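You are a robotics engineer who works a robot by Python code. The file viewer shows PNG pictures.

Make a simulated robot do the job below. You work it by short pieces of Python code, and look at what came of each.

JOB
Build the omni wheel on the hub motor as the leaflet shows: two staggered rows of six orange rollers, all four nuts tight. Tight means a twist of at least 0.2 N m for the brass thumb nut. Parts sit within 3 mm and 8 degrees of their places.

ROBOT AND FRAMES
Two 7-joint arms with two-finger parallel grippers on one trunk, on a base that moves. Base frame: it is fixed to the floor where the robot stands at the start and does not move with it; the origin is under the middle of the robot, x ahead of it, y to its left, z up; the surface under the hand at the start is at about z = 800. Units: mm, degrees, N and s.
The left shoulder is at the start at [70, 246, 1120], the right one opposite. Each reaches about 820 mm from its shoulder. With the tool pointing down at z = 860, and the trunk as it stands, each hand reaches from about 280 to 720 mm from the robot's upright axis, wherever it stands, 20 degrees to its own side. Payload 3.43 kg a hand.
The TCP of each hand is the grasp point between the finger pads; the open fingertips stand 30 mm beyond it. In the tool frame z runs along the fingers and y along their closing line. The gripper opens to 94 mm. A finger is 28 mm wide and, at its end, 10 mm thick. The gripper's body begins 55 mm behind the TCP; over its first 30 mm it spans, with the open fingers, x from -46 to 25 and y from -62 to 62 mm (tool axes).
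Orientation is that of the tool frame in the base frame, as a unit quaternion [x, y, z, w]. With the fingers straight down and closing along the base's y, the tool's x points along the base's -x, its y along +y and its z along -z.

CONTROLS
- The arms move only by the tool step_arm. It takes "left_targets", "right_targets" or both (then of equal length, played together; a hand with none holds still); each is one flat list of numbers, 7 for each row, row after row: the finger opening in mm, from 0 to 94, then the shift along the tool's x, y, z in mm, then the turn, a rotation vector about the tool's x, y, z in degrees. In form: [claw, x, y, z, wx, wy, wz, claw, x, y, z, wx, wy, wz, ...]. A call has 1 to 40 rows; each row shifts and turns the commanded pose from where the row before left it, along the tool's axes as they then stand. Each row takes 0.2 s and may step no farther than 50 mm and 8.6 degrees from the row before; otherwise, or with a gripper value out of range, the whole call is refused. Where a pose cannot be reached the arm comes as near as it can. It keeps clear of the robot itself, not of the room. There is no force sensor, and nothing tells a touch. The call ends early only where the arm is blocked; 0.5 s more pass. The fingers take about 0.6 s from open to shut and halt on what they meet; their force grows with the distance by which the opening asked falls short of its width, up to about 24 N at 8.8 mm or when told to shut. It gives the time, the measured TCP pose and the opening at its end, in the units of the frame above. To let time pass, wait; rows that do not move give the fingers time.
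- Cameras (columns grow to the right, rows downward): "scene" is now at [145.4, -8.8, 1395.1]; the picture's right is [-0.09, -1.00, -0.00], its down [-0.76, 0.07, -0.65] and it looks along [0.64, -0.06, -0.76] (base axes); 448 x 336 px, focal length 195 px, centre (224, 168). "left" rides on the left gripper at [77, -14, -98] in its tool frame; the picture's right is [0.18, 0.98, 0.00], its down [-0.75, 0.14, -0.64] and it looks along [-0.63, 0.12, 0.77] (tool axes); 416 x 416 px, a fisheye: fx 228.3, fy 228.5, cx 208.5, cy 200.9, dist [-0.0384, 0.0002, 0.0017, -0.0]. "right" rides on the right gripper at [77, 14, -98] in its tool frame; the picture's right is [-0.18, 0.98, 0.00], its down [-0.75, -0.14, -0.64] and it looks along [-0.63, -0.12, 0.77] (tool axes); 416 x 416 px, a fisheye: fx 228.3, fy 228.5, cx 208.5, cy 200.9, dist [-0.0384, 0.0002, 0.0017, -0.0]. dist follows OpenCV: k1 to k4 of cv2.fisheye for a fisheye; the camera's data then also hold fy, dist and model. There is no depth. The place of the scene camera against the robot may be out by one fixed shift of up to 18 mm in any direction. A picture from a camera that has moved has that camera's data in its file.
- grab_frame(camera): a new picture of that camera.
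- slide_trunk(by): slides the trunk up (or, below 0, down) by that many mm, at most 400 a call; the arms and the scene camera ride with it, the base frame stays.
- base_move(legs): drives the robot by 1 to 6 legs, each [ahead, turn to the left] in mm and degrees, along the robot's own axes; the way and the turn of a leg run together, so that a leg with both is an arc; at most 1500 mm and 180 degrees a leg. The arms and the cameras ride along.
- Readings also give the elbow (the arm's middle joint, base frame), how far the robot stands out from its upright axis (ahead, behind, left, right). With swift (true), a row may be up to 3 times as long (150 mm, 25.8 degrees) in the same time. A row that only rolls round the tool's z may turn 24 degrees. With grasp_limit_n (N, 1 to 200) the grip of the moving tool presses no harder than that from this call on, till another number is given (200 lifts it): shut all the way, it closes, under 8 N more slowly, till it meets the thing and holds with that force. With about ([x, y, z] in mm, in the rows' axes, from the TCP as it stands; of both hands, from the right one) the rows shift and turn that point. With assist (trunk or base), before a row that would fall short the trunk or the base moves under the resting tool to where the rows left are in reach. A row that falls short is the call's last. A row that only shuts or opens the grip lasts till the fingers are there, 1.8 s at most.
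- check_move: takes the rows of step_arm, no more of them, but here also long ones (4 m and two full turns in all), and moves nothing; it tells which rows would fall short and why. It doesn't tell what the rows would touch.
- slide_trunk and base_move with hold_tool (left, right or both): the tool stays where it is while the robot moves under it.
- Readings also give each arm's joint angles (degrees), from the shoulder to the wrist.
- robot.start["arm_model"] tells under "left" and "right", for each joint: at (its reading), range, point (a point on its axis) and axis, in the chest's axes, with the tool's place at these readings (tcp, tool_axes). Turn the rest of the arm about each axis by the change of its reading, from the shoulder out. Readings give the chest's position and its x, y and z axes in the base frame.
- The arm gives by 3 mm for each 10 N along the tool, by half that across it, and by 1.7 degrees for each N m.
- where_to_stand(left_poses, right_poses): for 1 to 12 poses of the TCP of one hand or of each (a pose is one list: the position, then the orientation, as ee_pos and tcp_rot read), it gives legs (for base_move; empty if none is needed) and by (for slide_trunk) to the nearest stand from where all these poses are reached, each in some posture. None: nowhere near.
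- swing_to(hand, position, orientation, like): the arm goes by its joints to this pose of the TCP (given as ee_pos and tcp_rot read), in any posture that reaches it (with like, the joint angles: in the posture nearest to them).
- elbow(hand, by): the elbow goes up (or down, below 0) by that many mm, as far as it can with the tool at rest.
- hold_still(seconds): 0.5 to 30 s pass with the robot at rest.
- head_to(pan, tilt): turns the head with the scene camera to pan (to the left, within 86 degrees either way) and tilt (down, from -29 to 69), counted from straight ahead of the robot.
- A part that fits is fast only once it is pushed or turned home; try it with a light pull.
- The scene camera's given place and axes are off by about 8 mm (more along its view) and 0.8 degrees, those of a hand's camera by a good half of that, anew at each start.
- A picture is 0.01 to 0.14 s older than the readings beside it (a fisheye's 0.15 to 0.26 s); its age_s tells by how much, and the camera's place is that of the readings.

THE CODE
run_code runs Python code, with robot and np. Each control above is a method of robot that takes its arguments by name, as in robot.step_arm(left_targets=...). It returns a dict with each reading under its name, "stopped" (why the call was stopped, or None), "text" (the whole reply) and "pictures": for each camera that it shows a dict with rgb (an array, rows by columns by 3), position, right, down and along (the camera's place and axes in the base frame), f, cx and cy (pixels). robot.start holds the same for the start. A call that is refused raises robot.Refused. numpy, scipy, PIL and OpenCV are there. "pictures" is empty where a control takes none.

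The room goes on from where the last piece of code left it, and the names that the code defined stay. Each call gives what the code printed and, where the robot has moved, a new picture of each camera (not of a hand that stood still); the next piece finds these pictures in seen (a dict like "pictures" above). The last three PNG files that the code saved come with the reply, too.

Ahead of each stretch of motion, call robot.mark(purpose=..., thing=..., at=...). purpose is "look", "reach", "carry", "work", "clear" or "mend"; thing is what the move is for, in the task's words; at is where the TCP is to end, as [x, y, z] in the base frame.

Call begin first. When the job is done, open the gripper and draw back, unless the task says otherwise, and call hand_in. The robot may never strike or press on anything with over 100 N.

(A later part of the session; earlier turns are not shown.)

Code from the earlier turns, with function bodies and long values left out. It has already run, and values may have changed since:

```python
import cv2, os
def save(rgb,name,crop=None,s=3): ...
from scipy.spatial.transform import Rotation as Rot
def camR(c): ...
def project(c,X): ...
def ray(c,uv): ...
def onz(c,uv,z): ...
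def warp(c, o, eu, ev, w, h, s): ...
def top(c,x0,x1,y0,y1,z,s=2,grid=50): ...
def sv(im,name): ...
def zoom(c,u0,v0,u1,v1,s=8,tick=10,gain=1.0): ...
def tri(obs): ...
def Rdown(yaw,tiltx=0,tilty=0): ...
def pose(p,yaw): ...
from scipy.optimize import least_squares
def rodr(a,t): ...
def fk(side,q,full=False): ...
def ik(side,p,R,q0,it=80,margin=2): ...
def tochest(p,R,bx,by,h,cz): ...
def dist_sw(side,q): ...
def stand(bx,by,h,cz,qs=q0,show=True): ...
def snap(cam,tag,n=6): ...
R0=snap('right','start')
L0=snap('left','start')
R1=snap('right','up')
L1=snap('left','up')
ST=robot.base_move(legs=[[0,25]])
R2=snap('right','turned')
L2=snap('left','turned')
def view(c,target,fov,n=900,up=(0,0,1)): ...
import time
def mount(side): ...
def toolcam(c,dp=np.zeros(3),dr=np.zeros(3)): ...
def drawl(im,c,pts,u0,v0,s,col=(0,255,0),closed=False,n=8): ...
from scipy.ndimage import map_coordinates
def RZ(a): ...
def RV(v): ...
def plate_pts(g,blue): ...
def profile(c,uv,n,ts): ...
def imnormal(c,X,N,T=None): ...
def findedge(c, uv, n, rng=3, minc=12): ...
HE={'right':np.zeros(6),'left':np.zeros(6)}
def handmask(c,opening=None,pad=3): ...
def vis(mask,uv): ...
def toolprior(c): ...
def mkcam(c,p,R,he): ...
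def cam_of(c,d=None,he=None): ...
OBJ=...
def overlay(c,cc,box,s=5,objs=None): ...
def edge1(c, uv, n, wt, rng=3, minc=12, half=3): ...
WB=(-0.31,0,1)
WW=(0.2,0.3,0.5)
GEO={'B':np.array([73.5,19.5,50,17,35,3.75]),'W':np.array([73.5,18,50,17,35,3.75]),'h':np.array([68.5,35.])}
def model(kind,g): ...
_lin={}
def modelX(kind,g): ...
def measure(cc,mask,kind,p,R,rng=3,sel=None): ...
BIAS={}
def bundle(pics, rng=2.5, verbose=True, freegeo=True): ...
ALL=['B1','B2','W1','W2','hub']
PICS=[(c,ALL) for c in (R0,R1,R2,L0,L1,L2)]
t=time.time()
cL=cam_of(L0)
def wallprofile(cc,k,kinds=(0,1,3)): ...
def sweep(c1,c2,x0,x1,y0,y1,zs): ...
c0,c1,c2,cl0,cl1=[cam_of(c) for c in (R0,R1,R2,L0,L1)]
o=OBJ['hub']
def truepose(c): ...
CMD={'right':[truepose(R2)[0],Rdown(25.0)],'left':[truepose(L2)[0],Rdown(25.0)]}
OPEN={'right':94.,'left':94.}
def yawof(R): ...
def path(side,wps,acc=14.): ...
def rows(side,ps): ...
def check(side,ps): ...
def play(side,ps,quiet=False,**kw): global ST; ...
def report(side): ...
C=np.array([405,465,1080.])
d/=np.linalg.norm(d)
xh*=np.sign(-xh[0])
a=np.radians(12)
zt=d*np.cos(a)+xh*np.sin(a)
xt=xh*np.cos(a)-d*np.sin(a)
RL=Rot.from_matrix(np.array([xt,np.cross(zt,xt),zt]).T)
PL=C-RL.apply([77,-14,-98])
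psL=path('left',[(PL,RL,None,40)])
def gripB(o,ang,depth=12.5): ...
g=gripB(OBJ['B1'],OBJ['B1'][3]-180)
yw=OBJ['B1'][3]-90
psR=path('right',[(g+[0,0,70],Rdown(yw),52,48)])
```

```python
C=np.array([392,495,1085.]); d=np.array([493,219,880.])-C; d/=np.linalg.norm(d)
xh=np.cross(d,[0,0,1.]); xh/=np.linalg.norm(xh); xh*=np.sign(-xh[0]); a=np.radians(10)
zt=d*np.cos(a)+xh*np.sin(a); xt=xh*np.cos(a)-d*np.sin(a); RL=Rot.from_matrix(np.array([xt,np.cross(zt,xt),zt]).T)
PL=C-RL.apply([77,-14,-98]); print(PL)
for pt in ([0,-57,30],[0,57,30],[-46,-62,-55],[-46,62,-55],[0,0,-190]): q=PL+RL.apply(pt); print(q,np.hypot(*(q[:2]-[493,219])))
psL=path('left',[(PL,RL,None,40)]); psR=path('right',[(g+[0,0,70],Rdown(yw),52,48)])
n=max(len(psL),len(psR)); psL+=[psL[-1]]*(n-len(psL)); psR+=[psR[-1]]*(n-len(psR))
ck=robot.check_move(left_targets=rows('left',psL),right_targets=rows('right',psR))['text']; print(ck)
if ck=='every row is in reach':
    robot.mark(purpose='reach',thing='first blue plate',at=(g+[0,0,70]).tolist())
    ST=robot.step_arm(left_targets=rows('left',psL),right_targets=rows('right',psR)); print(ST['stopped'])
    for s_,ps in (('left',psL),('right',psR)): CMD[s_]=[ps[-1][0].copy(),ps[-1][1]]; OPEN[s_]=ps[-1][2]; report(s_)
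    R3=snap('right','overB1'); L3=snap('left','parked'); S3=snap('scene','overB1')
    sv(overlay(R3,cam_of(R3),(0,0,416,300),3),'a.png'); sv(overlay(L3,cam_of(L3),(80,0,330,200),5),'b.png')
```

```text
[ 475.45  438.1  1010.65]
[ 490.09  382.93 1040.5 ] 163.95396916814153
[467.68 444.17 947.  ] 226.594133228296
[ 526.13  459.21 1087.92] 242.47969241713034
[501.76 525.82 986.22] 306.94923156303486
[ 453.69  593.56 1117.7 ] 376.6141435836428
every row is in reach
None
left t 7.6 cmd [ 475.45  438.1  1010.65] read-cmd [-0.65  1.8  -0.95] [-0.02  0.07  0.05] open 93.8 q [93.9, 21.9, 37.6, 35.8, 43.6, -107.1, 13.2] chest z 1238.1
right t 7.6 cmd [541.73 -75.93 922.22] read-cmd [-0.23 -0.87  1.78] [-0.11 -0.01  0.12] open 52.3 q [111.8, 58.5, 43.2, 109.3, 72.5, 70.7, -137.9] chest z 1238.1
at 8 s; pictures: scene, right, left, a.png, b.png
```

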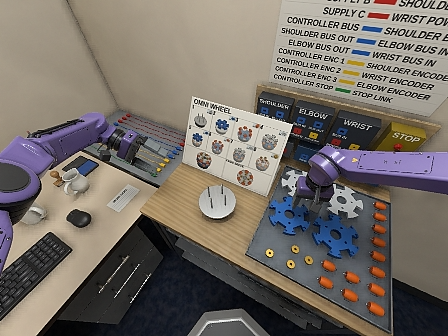

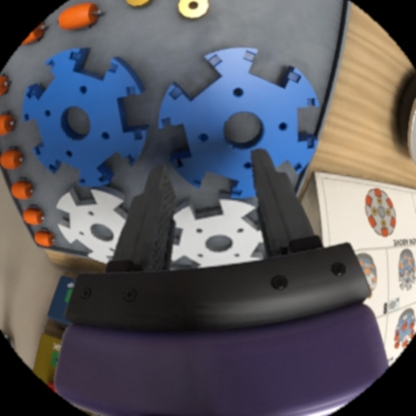

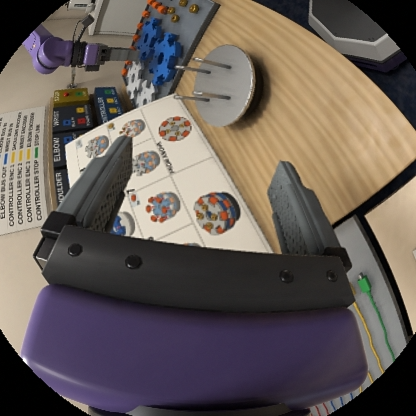

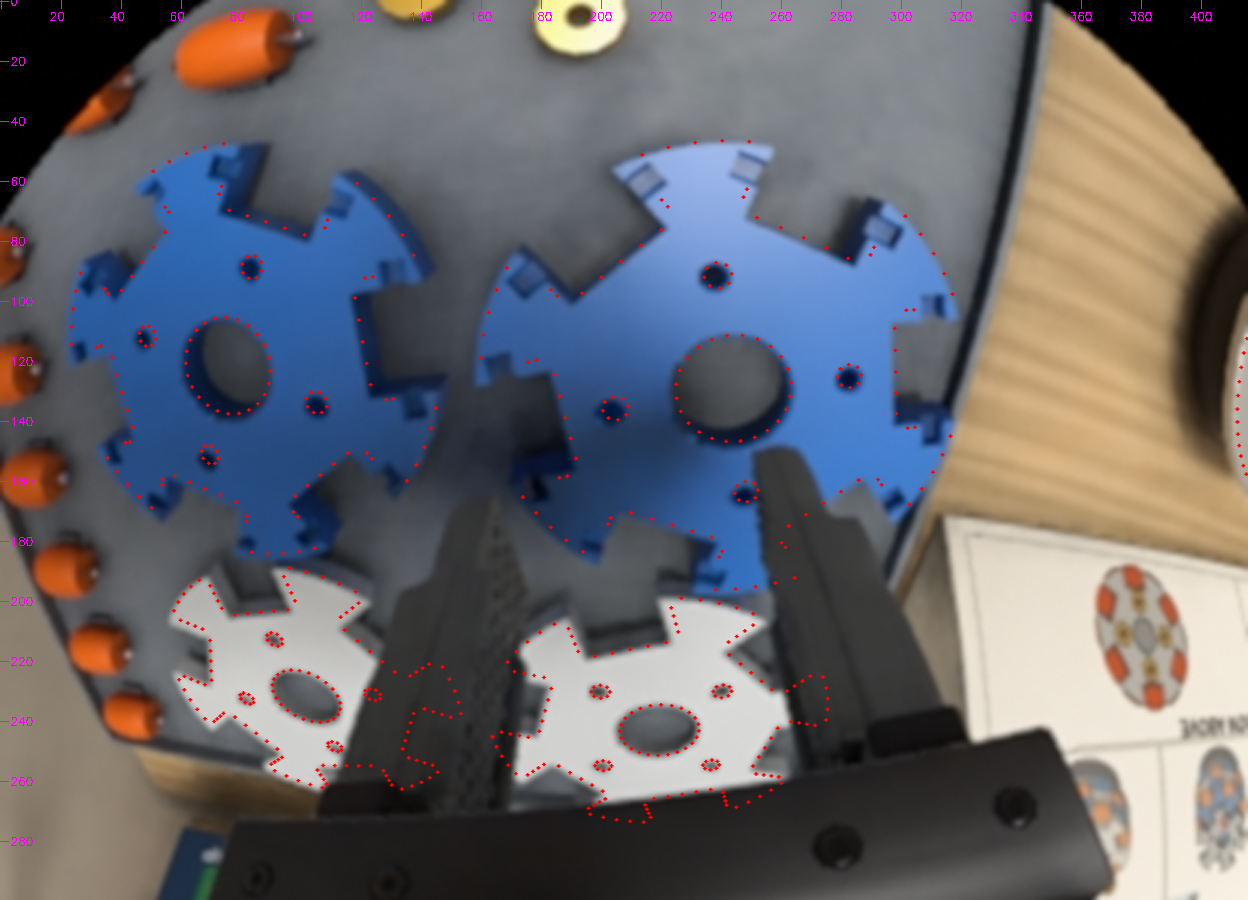

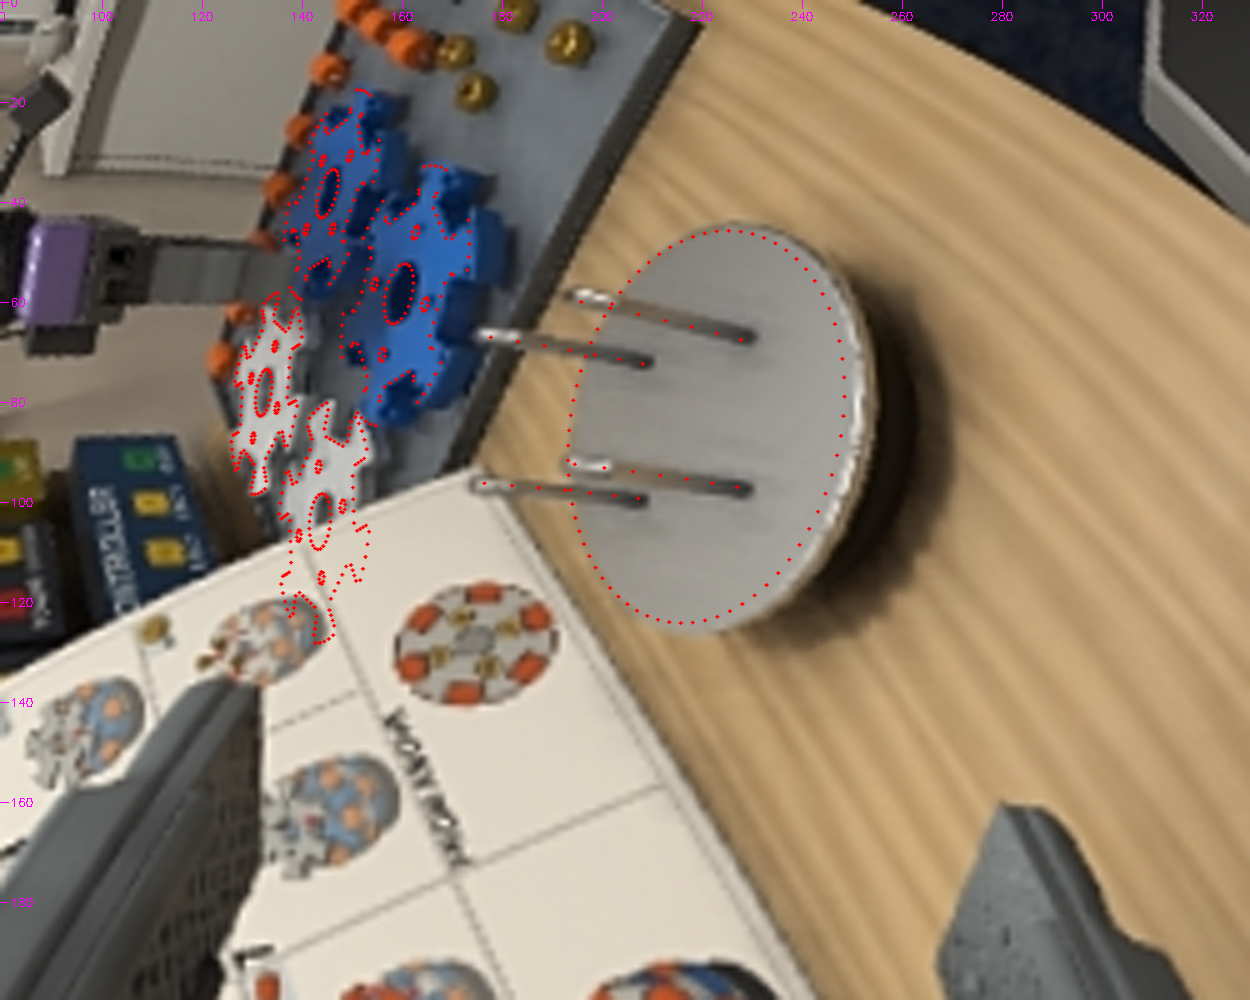

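```python
_measure=measure
def measure(cc,mask,kind,p,R,rng=3,sel=None):
    m=_measure(cc,mask,kind,p,R,rng)
    X,N,K=modelX(kind,GEO[kind]); ok=np.ones(len(m[0]),bool)
    v=cc['position']-(X[m[0]]@R.T+p); v/=np.linalg.norm(v,axis=1,keepdims=True)
    if kind=='h': ok=((N[m[0]]@R.T)*v).sum(1)<0.08
    else: ok=v@R[:,2]>0.33
    return [a[ok] for a in m]
def overlay(c,cc,box,s=5,objs=None,gain=1):
    im=zoom(c,*box,s,20,gain)
    for k,o in (objs or OBJ).items():
        X=modelX(k[0],GEO[k[0]])[0]
        Xw=X@RZ(o[3]).T+o[:3] if not isinstance(o,tuple) else X@o[1].T+o[0]
        for u in (project(cc,Xw)-box[:2]+.5)*s:
            if np.abs(u).max()<5000: cv2.circle(im,tuple(np.round(u*16).astype(int)),20,(255,0,0),-1,cv2.LINE_AA,4)
    return im
PICS+=[(R3,['B1','B2','W1','W2']),(L3,['hub','B1'])]
bundle(PICS,2.5,False); bundle(PICS,1.5)
def fing(c,box,s,gain=1.8):
    he=HE[c['cam']]; tc=toolcam(c,he[:3],he[3:]); im=zoom(c,*box,s,10,gain); o=c['open']/2
    for sg in (1,-1):
        drawl(im,tc,[[14,sg*o,30],[-14,sg*o,30],[-14,sg*(o+10),30],[14,sg*(o+10),30]],box[0],box[1],s,closed=True)
        drawl(im,tc,[[14,sg*o,30],[14,sg*o,-30],[-14,sg*o,-30],[-14,sg*o,30]],box[0],box[1],s,col=(255,255,0))
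    return im
sv(fing(R3,(100,130,330,280),6),'a.png'); sv(fing(R2,(80,130,360,280),5),'b.png'); sv(fing(L3,(60,120,340,270),5,1.3),'c.png')
```

```text
('he', 'right') [-0.   -0.56  4.23 -0.33  0.4   0.32] +- [1.37 1.13 1.24 0.08 0.08 0.12]
('he', 'left') [-2.69  2.75  0.78  0.01 -0.04  0.19] +- [1.55 1.22 1.2  0.09 0.09 0.13]
('o', 'B1') [538.28 -46.51 831.32  98.65] +- [1.48 1.1  1.17 0.15]
('o', 'B2') [ 515.26 -204.61  830.95  149.6 ] +- [1.54 1.17 1.22 0.16]
('o', 'W1') [692.68 -69.32 826.41 132.68] +- [1.66 1.27 1.22 0.16]
('o', 'W2') [ 670.35 -227.58  826.24    3.65] +- [1.71 1.33 1.27 0.16]
('o', 'hub') [494.5  219.41 840.63  79.12] +- [1.47 1.1  1.11 0.29]
('g', 'B') [74.3  17.25 49.83 18.23 35.94  3.79] +- [0.18 0.11 0.14 0.12 0.13 0.12]
('g', 'W') [74.28 17.08 49.94 18.02 35.94  3.75] +- [0.19 0.15 0.18 0.17 0.13 3.  ]
('g', 'h') [70.74 35.94] +- [0.44 0.13]
('b', ('left', 'B')) [0.12] +- [0.04]
('b', ('left', 'W')) [0.06] +- [0.05]
('b', ('left', 'h')) [-0.08] +- [0.22]
('b', ('right', 'B')) [0.31] +- [0.05]
('b', ('right', 'W')) [0.31] +- [0.05]
('b', ('right', 'h')) [0.06] +- [0.17]
('d', 0) [ 0.15 -0.37 -0.02 -0.05  0.01 -0.  ] +- [0.45 0.46 0.48 0.06 0.06 0.05]
('d', 1) [ 0.11  0.02 -0.27 -0.02  0.04  0.02] +- [0.47 0.49 0.51 0.06 0.06 0.05]
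('d', 2) [-0.14  0.06  0.27  0.    0.01 -0.  ] +- [0.5  0.52 0.52 0.07 0.06 0.06]
('d', 3) [ 0.26 -0.06  0.14 -0.01  0.    0.02] +- [0.44 0.45 0.45 0.06 0.07 0.05]
('d', 4) [-0.16  0.13 -0.25 -0.    0.    0.02] +- [0.44 0.46 0.45 0.06 0.06 0.05]
('d', 5) [-0.3   0.23  0.18 -0.02  0.03 -0.08] +- [0.49 0.52 0.53 0.06 0.07 0.06]
('d', 6) [-0.19  0.18 -0.2   0.1  -0.02 -0.04] +- [0.49 0.48 0.52 0.06 0.06 0.05]
('d', 7) [ 0.27 -0.19  0.13  0.02  0.01  0.04] +- [0.45 0.58 0.57 0.07 0.08 0.06]
[(0, 'B1', 24, 0.15), (0, 'B2', 108, 0.15), (0, 'W1', 72, 0.15), (0, 'W2', 129, 0.16), (0, 'hub', 49, 0.13), (1, 'B1', 39, 0.15), (1, 'B2', 108, 0.18), (1, 'W1', 94, 0.11), (1, 'W2', 132, 0.15), (1, 'hub', 56, 0.11), (2, 'B1', 108, 0.19), (2, 'B2', 108, 0.15), (2, 'W1', 122, 0.12), (2, 'W2', 36, 0.12), (3, 'B1', 108, 0.12), (3, 'B2', 66, 0.19), (3, 'W1', 57, 0.13), (3, 'W2', 132, 0.12), (3, 'hub', 67, 0.14), (4, 'B1', 108, 0.12), (4, 'B2', 108, 0.13), (4, 'W1', 90, 0.12), (4, 'W2', 132, 0.12), (4, 'hub', 64, 0.11), (5, 'B1', 58, 0.08), (5, 'W1', 108, 0.15), (5, 'hub', 63, 0.19), (6, 'B1', 107, 0.27), (6, 'B2', 139, 0.2), (6, 'W1', 64, 0.2), (6, 'W2', 62, 0.16), (7, 'hub', 51, 0.23), (7, 'B1', 101, 0.22)]
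at 8 s; pictures: a.png, b.png, c.png
```

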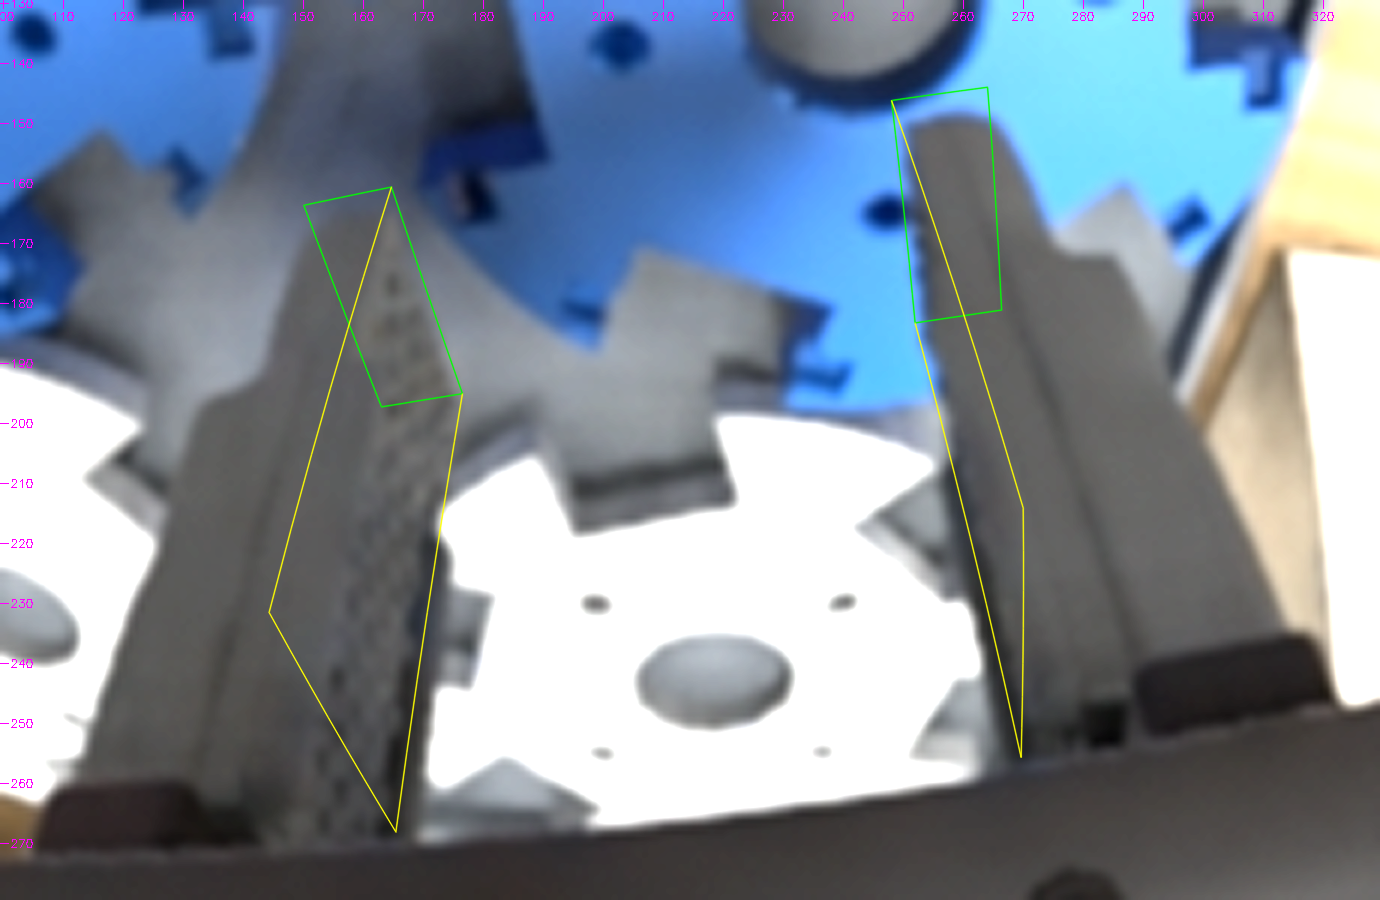

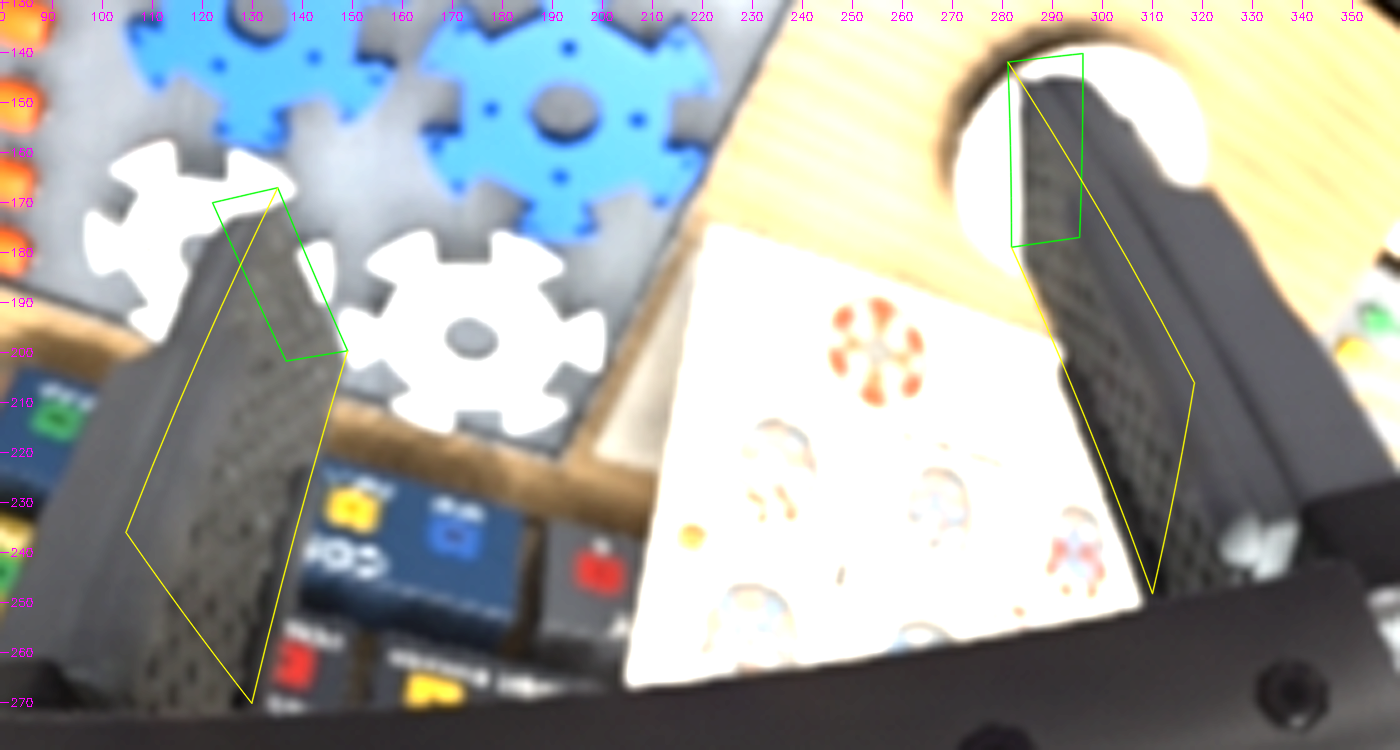

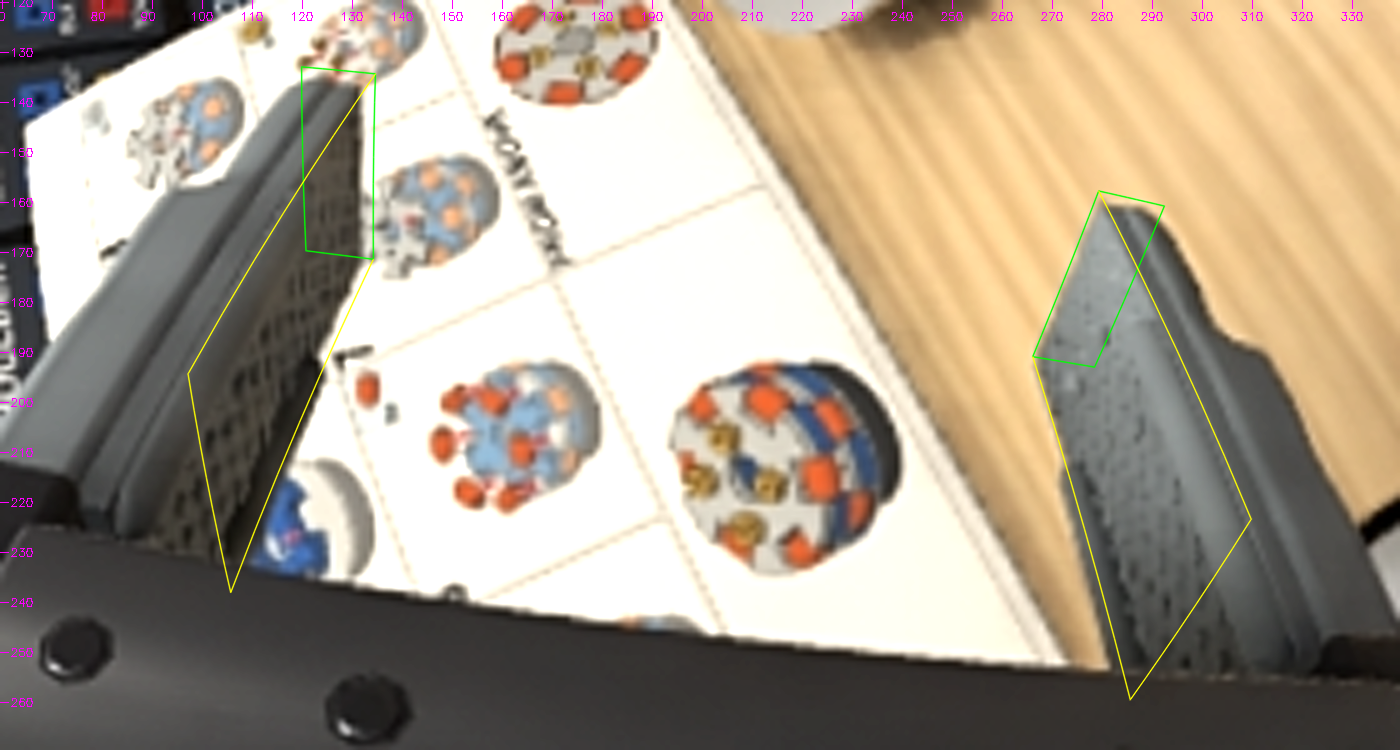

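```python
def offs(c):
    p,R=truepose(c); return p-c['cmd'][0],np.degrees((Rot.from_matrix(R)*c['cmd'][1].inv()).as_rotvec())
print(offs(R3),offs(L3))
OFF=offs(R3)[0]*0.7
o=OBJ['B1']; g=o[:3]+RZ(o[3]-180)[:,0]*31+[0,0,30-12]-OFF; yw=o[3]-90; print(g,yw)
robot.mark(purpose='reach',thing='first blue plate',at=g.tolist())
play('right',path('right',[(g+[0,0,22],Rdown(yw),52,25,5),(g,None,None,8)]))
R4=snap('right','atB1')
sv(overlay(R4,cam_of(R4),(60,30,380,290),4),'a.png')
```

```text
(array([-0.44, -0.47,  0.87]), array([-0.02,  0.08,  0.11])) (array([ 0.06,  1.13, -0.51]), array([-0.  ,  0.05,  0.02]))
[543.25 -76.83 848.71] 8.645570513309465
right t 9.5 cmd [543.25 -76.83 848.71] read-cmd [0.25 0.23 2.29] [-0.11 -0.01  0.19] open 52.3 q [101.3, 53.9, 43.4, 102.7, 72.1, 61.0, -133.8] chest z 1231.2
at 9 s; pictures: scene, right, a.png
```

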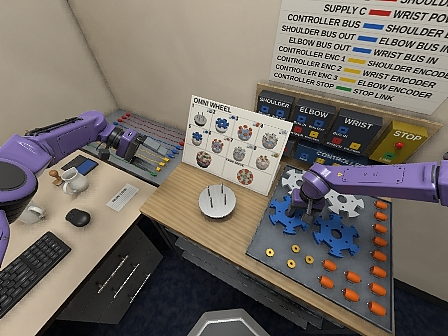

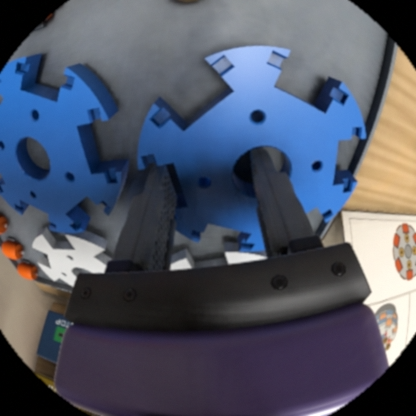

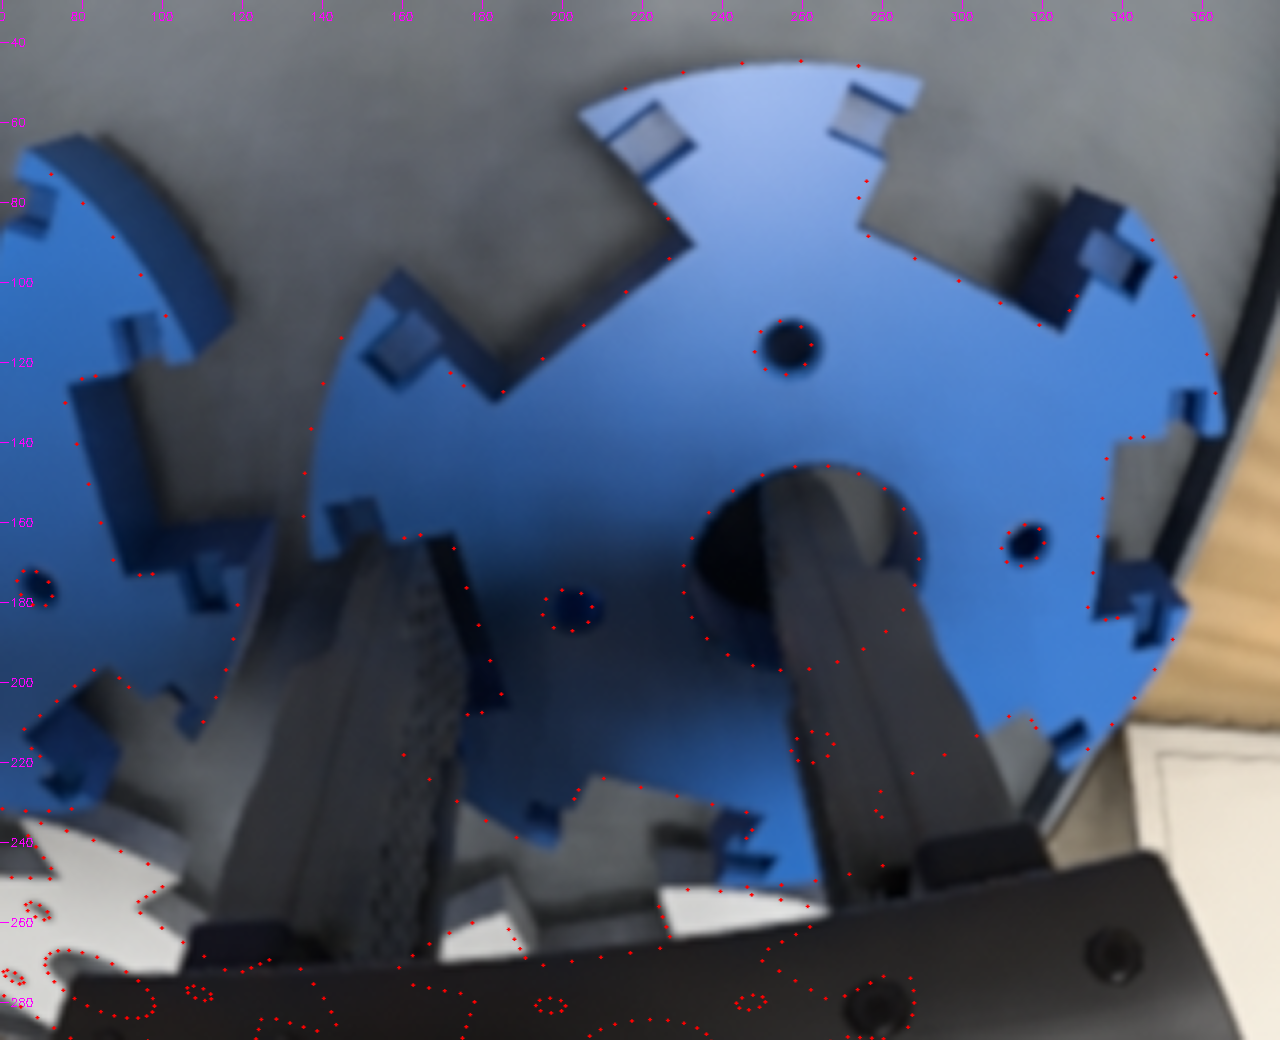

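```python
PICS+=[(R4,['B1','B2'])]
bundle(PICS,2.5,False); bundle(PICS,1.5,False); print(HE,OBJ,GEO,BIAS,offs(R4),offs(R3),R4['d'])
def ptop(cc,p,R,x0,x1,y0,y1,z=0,s=10,grid=5):
    # picture of a plane in a part's own frame: x up, y to the left
    im=warp(cc,p+R@[x1,y1,z],-R[:,1],-R[:,0],y1-y0,x1-x0,s).copy()
    for x in np.arange(np.ceil(x0/grid)*grid,x1,grid):
        v=int((x1-x)*s); cv2.putText(im,str(int(x)),(2,v+4),0,0.35,(255,0,255),1)
        for y in np.arange(np.ceil(y0/grid)*grid,y1,grid): cv2.circle(im,(int((y1-y)*s),v),1,(255,0,255),-1)
    for y in np.arange(np.ceil(y0/grid)*grid,y1,grid): cv2.putText(im,str(int(y)),(int((y1-y)*s)-8,12),0,0.35,(255,0,255),1)
    return im
o=OBJ['B1']; c4=cam_of(R4)
sv(np.vstack([ptop(c4,o[:3],RZ(o[3]+a),45,80,-36,36,0,14) for a in (60,120)]),'a.png')
robot.mark(purpose='reach',thing='first blue plate',at=CMD['right'][0].tolist())
def grip(o,side='right',n=1,**kw): play(side,[(CMD[side][0],CMD[side][1],o)]*n,**kw)
grip(22)
R5=snap('right','holdB1')
sv(overlay(R5,cam_of(R5,R4['d']*0),(60,30,380,290),4),'b.png')
```

```text
{'right': array([-0.17, -0.92,  4.21, -0.35,  0.41,  0.28]), 'left': array([-2.8 ,  2.92,  0.78,  0.  , -0.05,  0.15])} {'B1': array([538.56, -46.3 , 831.12,  98.7 ]), 'B2': array([ 515.66, -204.56,  830.64,  149.61]), 'W1': array([693.04, -69.04, 826.19, 132.71]), 'W2': array([ 670.83, -227.41,  825.96,    3.69]), 'hub': array([494.58, 219.72, 840.39,  79.16])} {'B': array([74.29, 17.24, 49.85, 18.24, 36.01,  3.77]), 'W': array([74.28, 17.1 , 49.95, 18.05, 36.01,  3.75]), 'h': array([70.78, 36.01])} {('left', 'B'): np.float64(0.12546681419484323), ('left', 'W'): np.float64(0.06984961236504661), ('left', 'h'): np.float64(-0.08657486427659095), ('right', 'B'): np.float64(0.3158697739114258), ('right', 'W'):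 np.float64(0.319723770331295), ('right', 'h'): np.float64(0.07402136600984258)} (array([ 0.07, -0.55,  1.81]), array([-0.14,  0.06,  0.15])) (array([-0.36, -0.07,  0.76]), array([-0.02,  0.07,  0.12])) [-0.17 -0.67  0.04 -0.03  0.02 -0.01]
right t 10.0 cmd [543.25 -76.83 848.71] read-cmd [-0.15  0.23  1.99] [-0.11 -0.01  0.19] open 38.5 q [101.2, 53.9, 43.3, 102.7, 72.0, 60.9, -133.7] chest z 1231.3
at 10 s; pictures: scene, right, a.png, b.png
```

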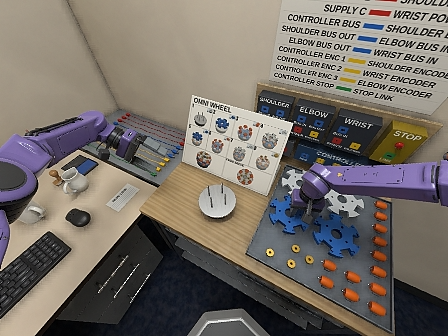

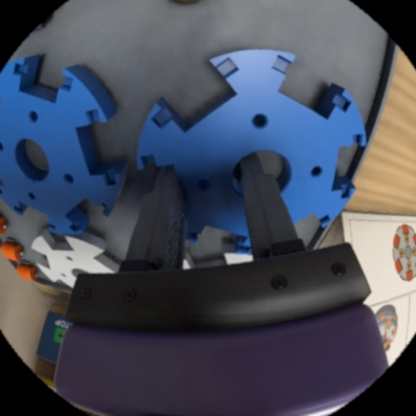

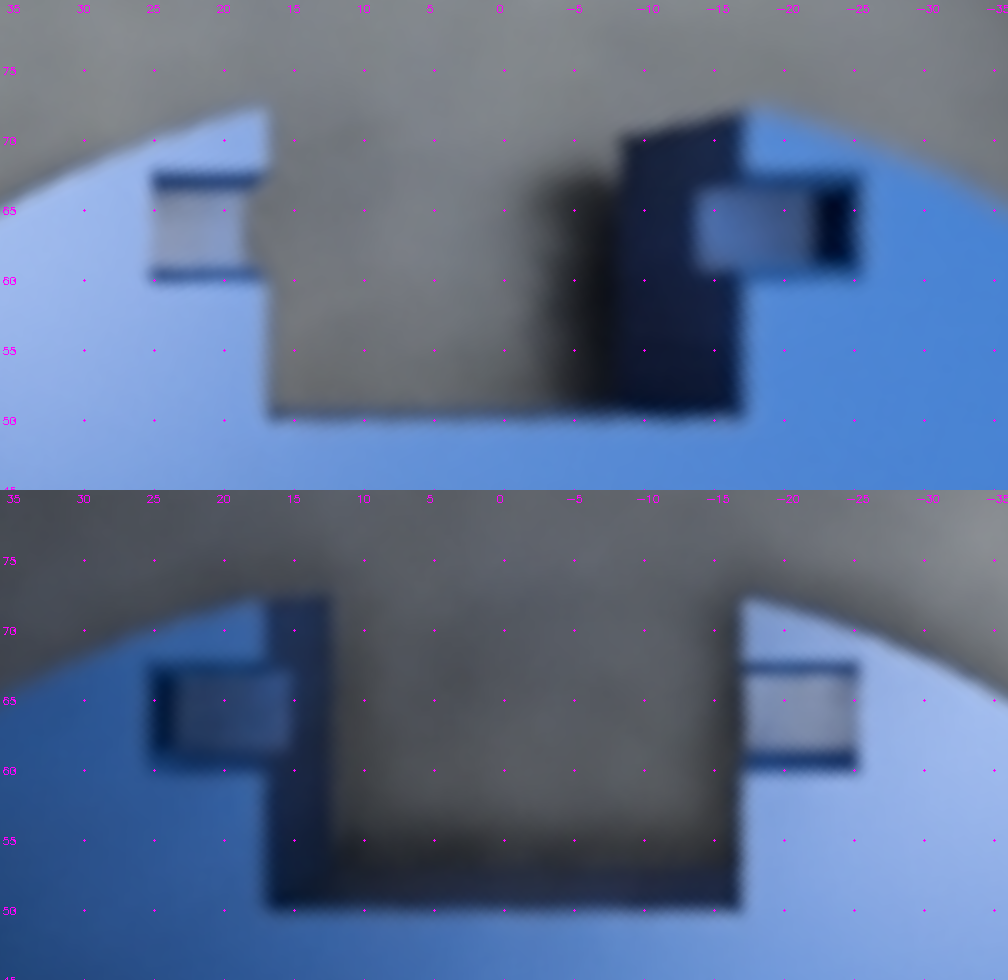

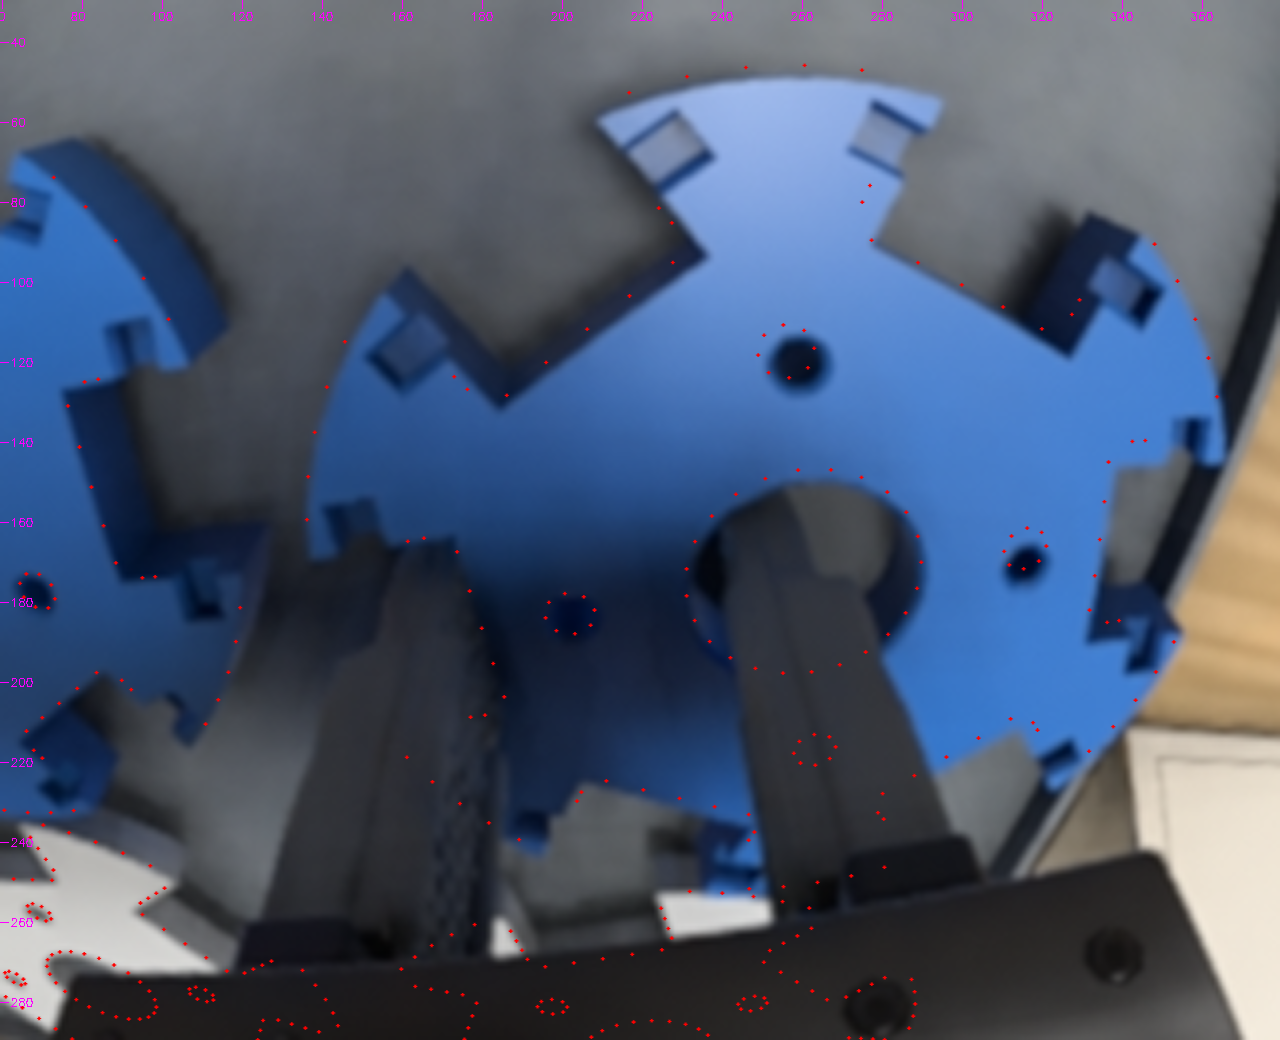

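```python
def fitpose(views,kind,p,R,rngs=(7,5,3,2,1.5),sig=(20,20,20,3,3,10),show=True):
    """views: (camera, mask); returns pose of the part's top face"""
    X=modelX(kind,GEO[kind])[0]; x=np.zeros(6); sig=np.array(sig,float)
    for rng in rngs:
        ms=[measure(cc,mk,kind,p+x[:3],RV(x[3:])@R,rng) for cc,mk in views]; sc=max(0.3,rng/5)
        def res(x,raw=False):
            Xw=X@(RV(x[3:])@R).T+p+x[:3]
            e=np.concatenate([((project(cc,Xw[m[0]])-m[1])*m[2]).sum(1)+m[3]*BIAS.get((cc['cam'],kind),0) for (cc,_),m in zip(views,ms)])
            if raw: return e
            return np.r_[np.sign(e)*np.sqrt(2*sc**2*np.log1p(e**2/(2*sc**2)))/0.5,x/sig]
        s=least_squares(res,x); x=s.x
    e=res(x,True); sd=np.sqrt(np.diag(np.linalg.inv(s.jac.T@s.jac)))
    if show: print('  fit',kind,'n',len(e),'mad %.2f'%(1.48*np.median(np.abs(e))),'inl %.2f'%(np.abs(e)<0.6).mean(),'moved',x,'sd',sd)
    return p+x[:3],RV(x[3:])@R
def tcam(c): he=HE[c['cam']]; return mkcam(c,np.zeros(3),np.eye(3),he)
def inhand(c,kind,p,R,**kw): return fitpose([(tcam(c),handmask(c))],kind,p,R,**kw)
def showrel(p,R):
    # tilt of the part's normal in tool axes and direction of its x axis
    print('  in hand',p,'normal',np.degrees(R[:2,2]),'xaxis %.2f'%np.degrees(np.arctan2(R[1,0],R[0,0])))
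tp,tR=truepose(R4); o=OBJ['B1']; pin,Rin=tR.T@(o[:3]-tp),tR.T@RZ(o[3]); showrel(pin,Rin)
pin,Rin=inhand(R5,'B',pin+[-2,0,0],RZ(2)@Rin); showrel(pin,Rin)
sv(overlay(R5,tcam(R5),(60,30,380,290),4,{'B':(pin,Rin)}),'b.png')
```

```text
in hand [-0.07 31.48 19.34] normal [ 0.07 -0.13] xaxis 90.10
  fit B n 72 mad 0.27 inl 0.90 moved [ 0.13 -0.53 -1.25 -0.13  0.04  0.05] sd [0.08 0.08 0.19 0.22 0.22 0.1 ]
  in hand [-1.95 30.95 18.09] normal [ 0.04 -0.25] xaxis 92.15
at 10 s; pictures: b.png
```

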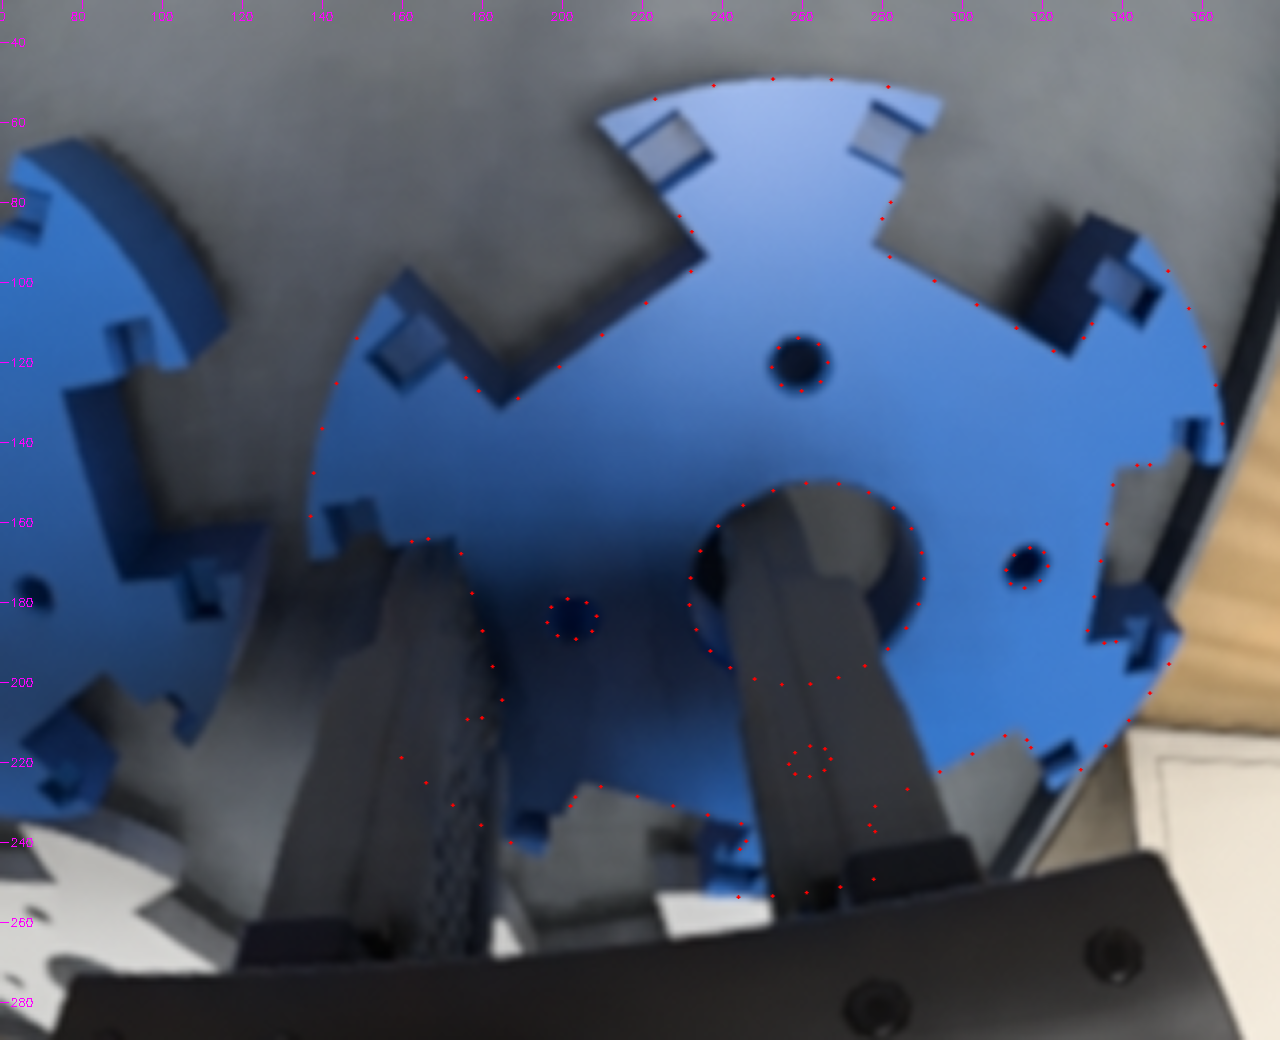

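```python
a_,b_=inhand(R4,'B',tR.T@(o[:3]-tp),tR.T@RZ(o[3])); showrel(a_,b_)
def toolfor(pw,Rw,pin,Rin): Rt=Rw@Rin.T; return pw-Rt@pin,Rot.from_matrix(Rt)
h=OBJ['hub']; TIP=68
tp_,tR_=toolfor(h[:3]+[0,0,TIP+16+25],RZ(h[3]),pin,Rin); print(tp_,yawof(tR_))
p0=CMD['right'][0]; mid=tp_+(p0-tp_)*[1,1,0]/np.linalg.norm((p0-tp_)[:2])*125
ps=path('right',[(p0+[0,0,25],None,None,12,10),(np.r_[p0[:2]+(mid-p0)[:2]*0.15,tp_[2]-10],None,None,35,50),(mid,Rdown(yawof(tR_)),None,35)]); print(check('right',ps))
robot.mark(purpose='carry',thing='first blue plate',at=mid.tolist())
play('right',ps)
R6=snap('right','B1mid'); L6=snap('left','B1mid')
pin,Rin=inhand(R6,'B',pin,Rin); showrel(pin,Rin)
sv(overlay(R6,cam_of(R6),(100,0,416,290),4,{'hub':h}),'a.png'); sv(overlay(L6,cam_of(L6),(80,0,330,200),5,{'hub':h}),'b.png')
```

```text
fit B n 75 mad 0.24 inl 0.92 moved [-0.02  0.05  0.06 -0.04 -0.04 -0.04] sd [0.07 0.08 0.16 0.19 0.18 0.1 ]
  in hand [-0.09 31.53 19.4 ] normal [ 0.11 -0.16] xaxis 90.06
[488.   189.5  967.61] -8.692038269726122
(10, 'every row is in reach')
right t 12.5 cmd [513.39  67.1  967.61] read-cmd [-0.19 -0.3   0.79] [-0.11  0.01 -0.25] open 38.5 q [108.9, 36.1, 54.3, 102.0, 80.1, 75.1, -108.8] chest z 1235.5
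  fit B n 78 mad 0.44 inl 0.76 moved [ 0.02 -0.09  0.56 -0.49  0.54 -0.13] sd [0.08 0.08 0.19 0.23 0.28 0.11]
  in hand [-1.92 30.86 18.65] normal [-0.5  -0.74] xaxis 92.02
at 13 s; pictures: scene, right, a.png, b.png
```

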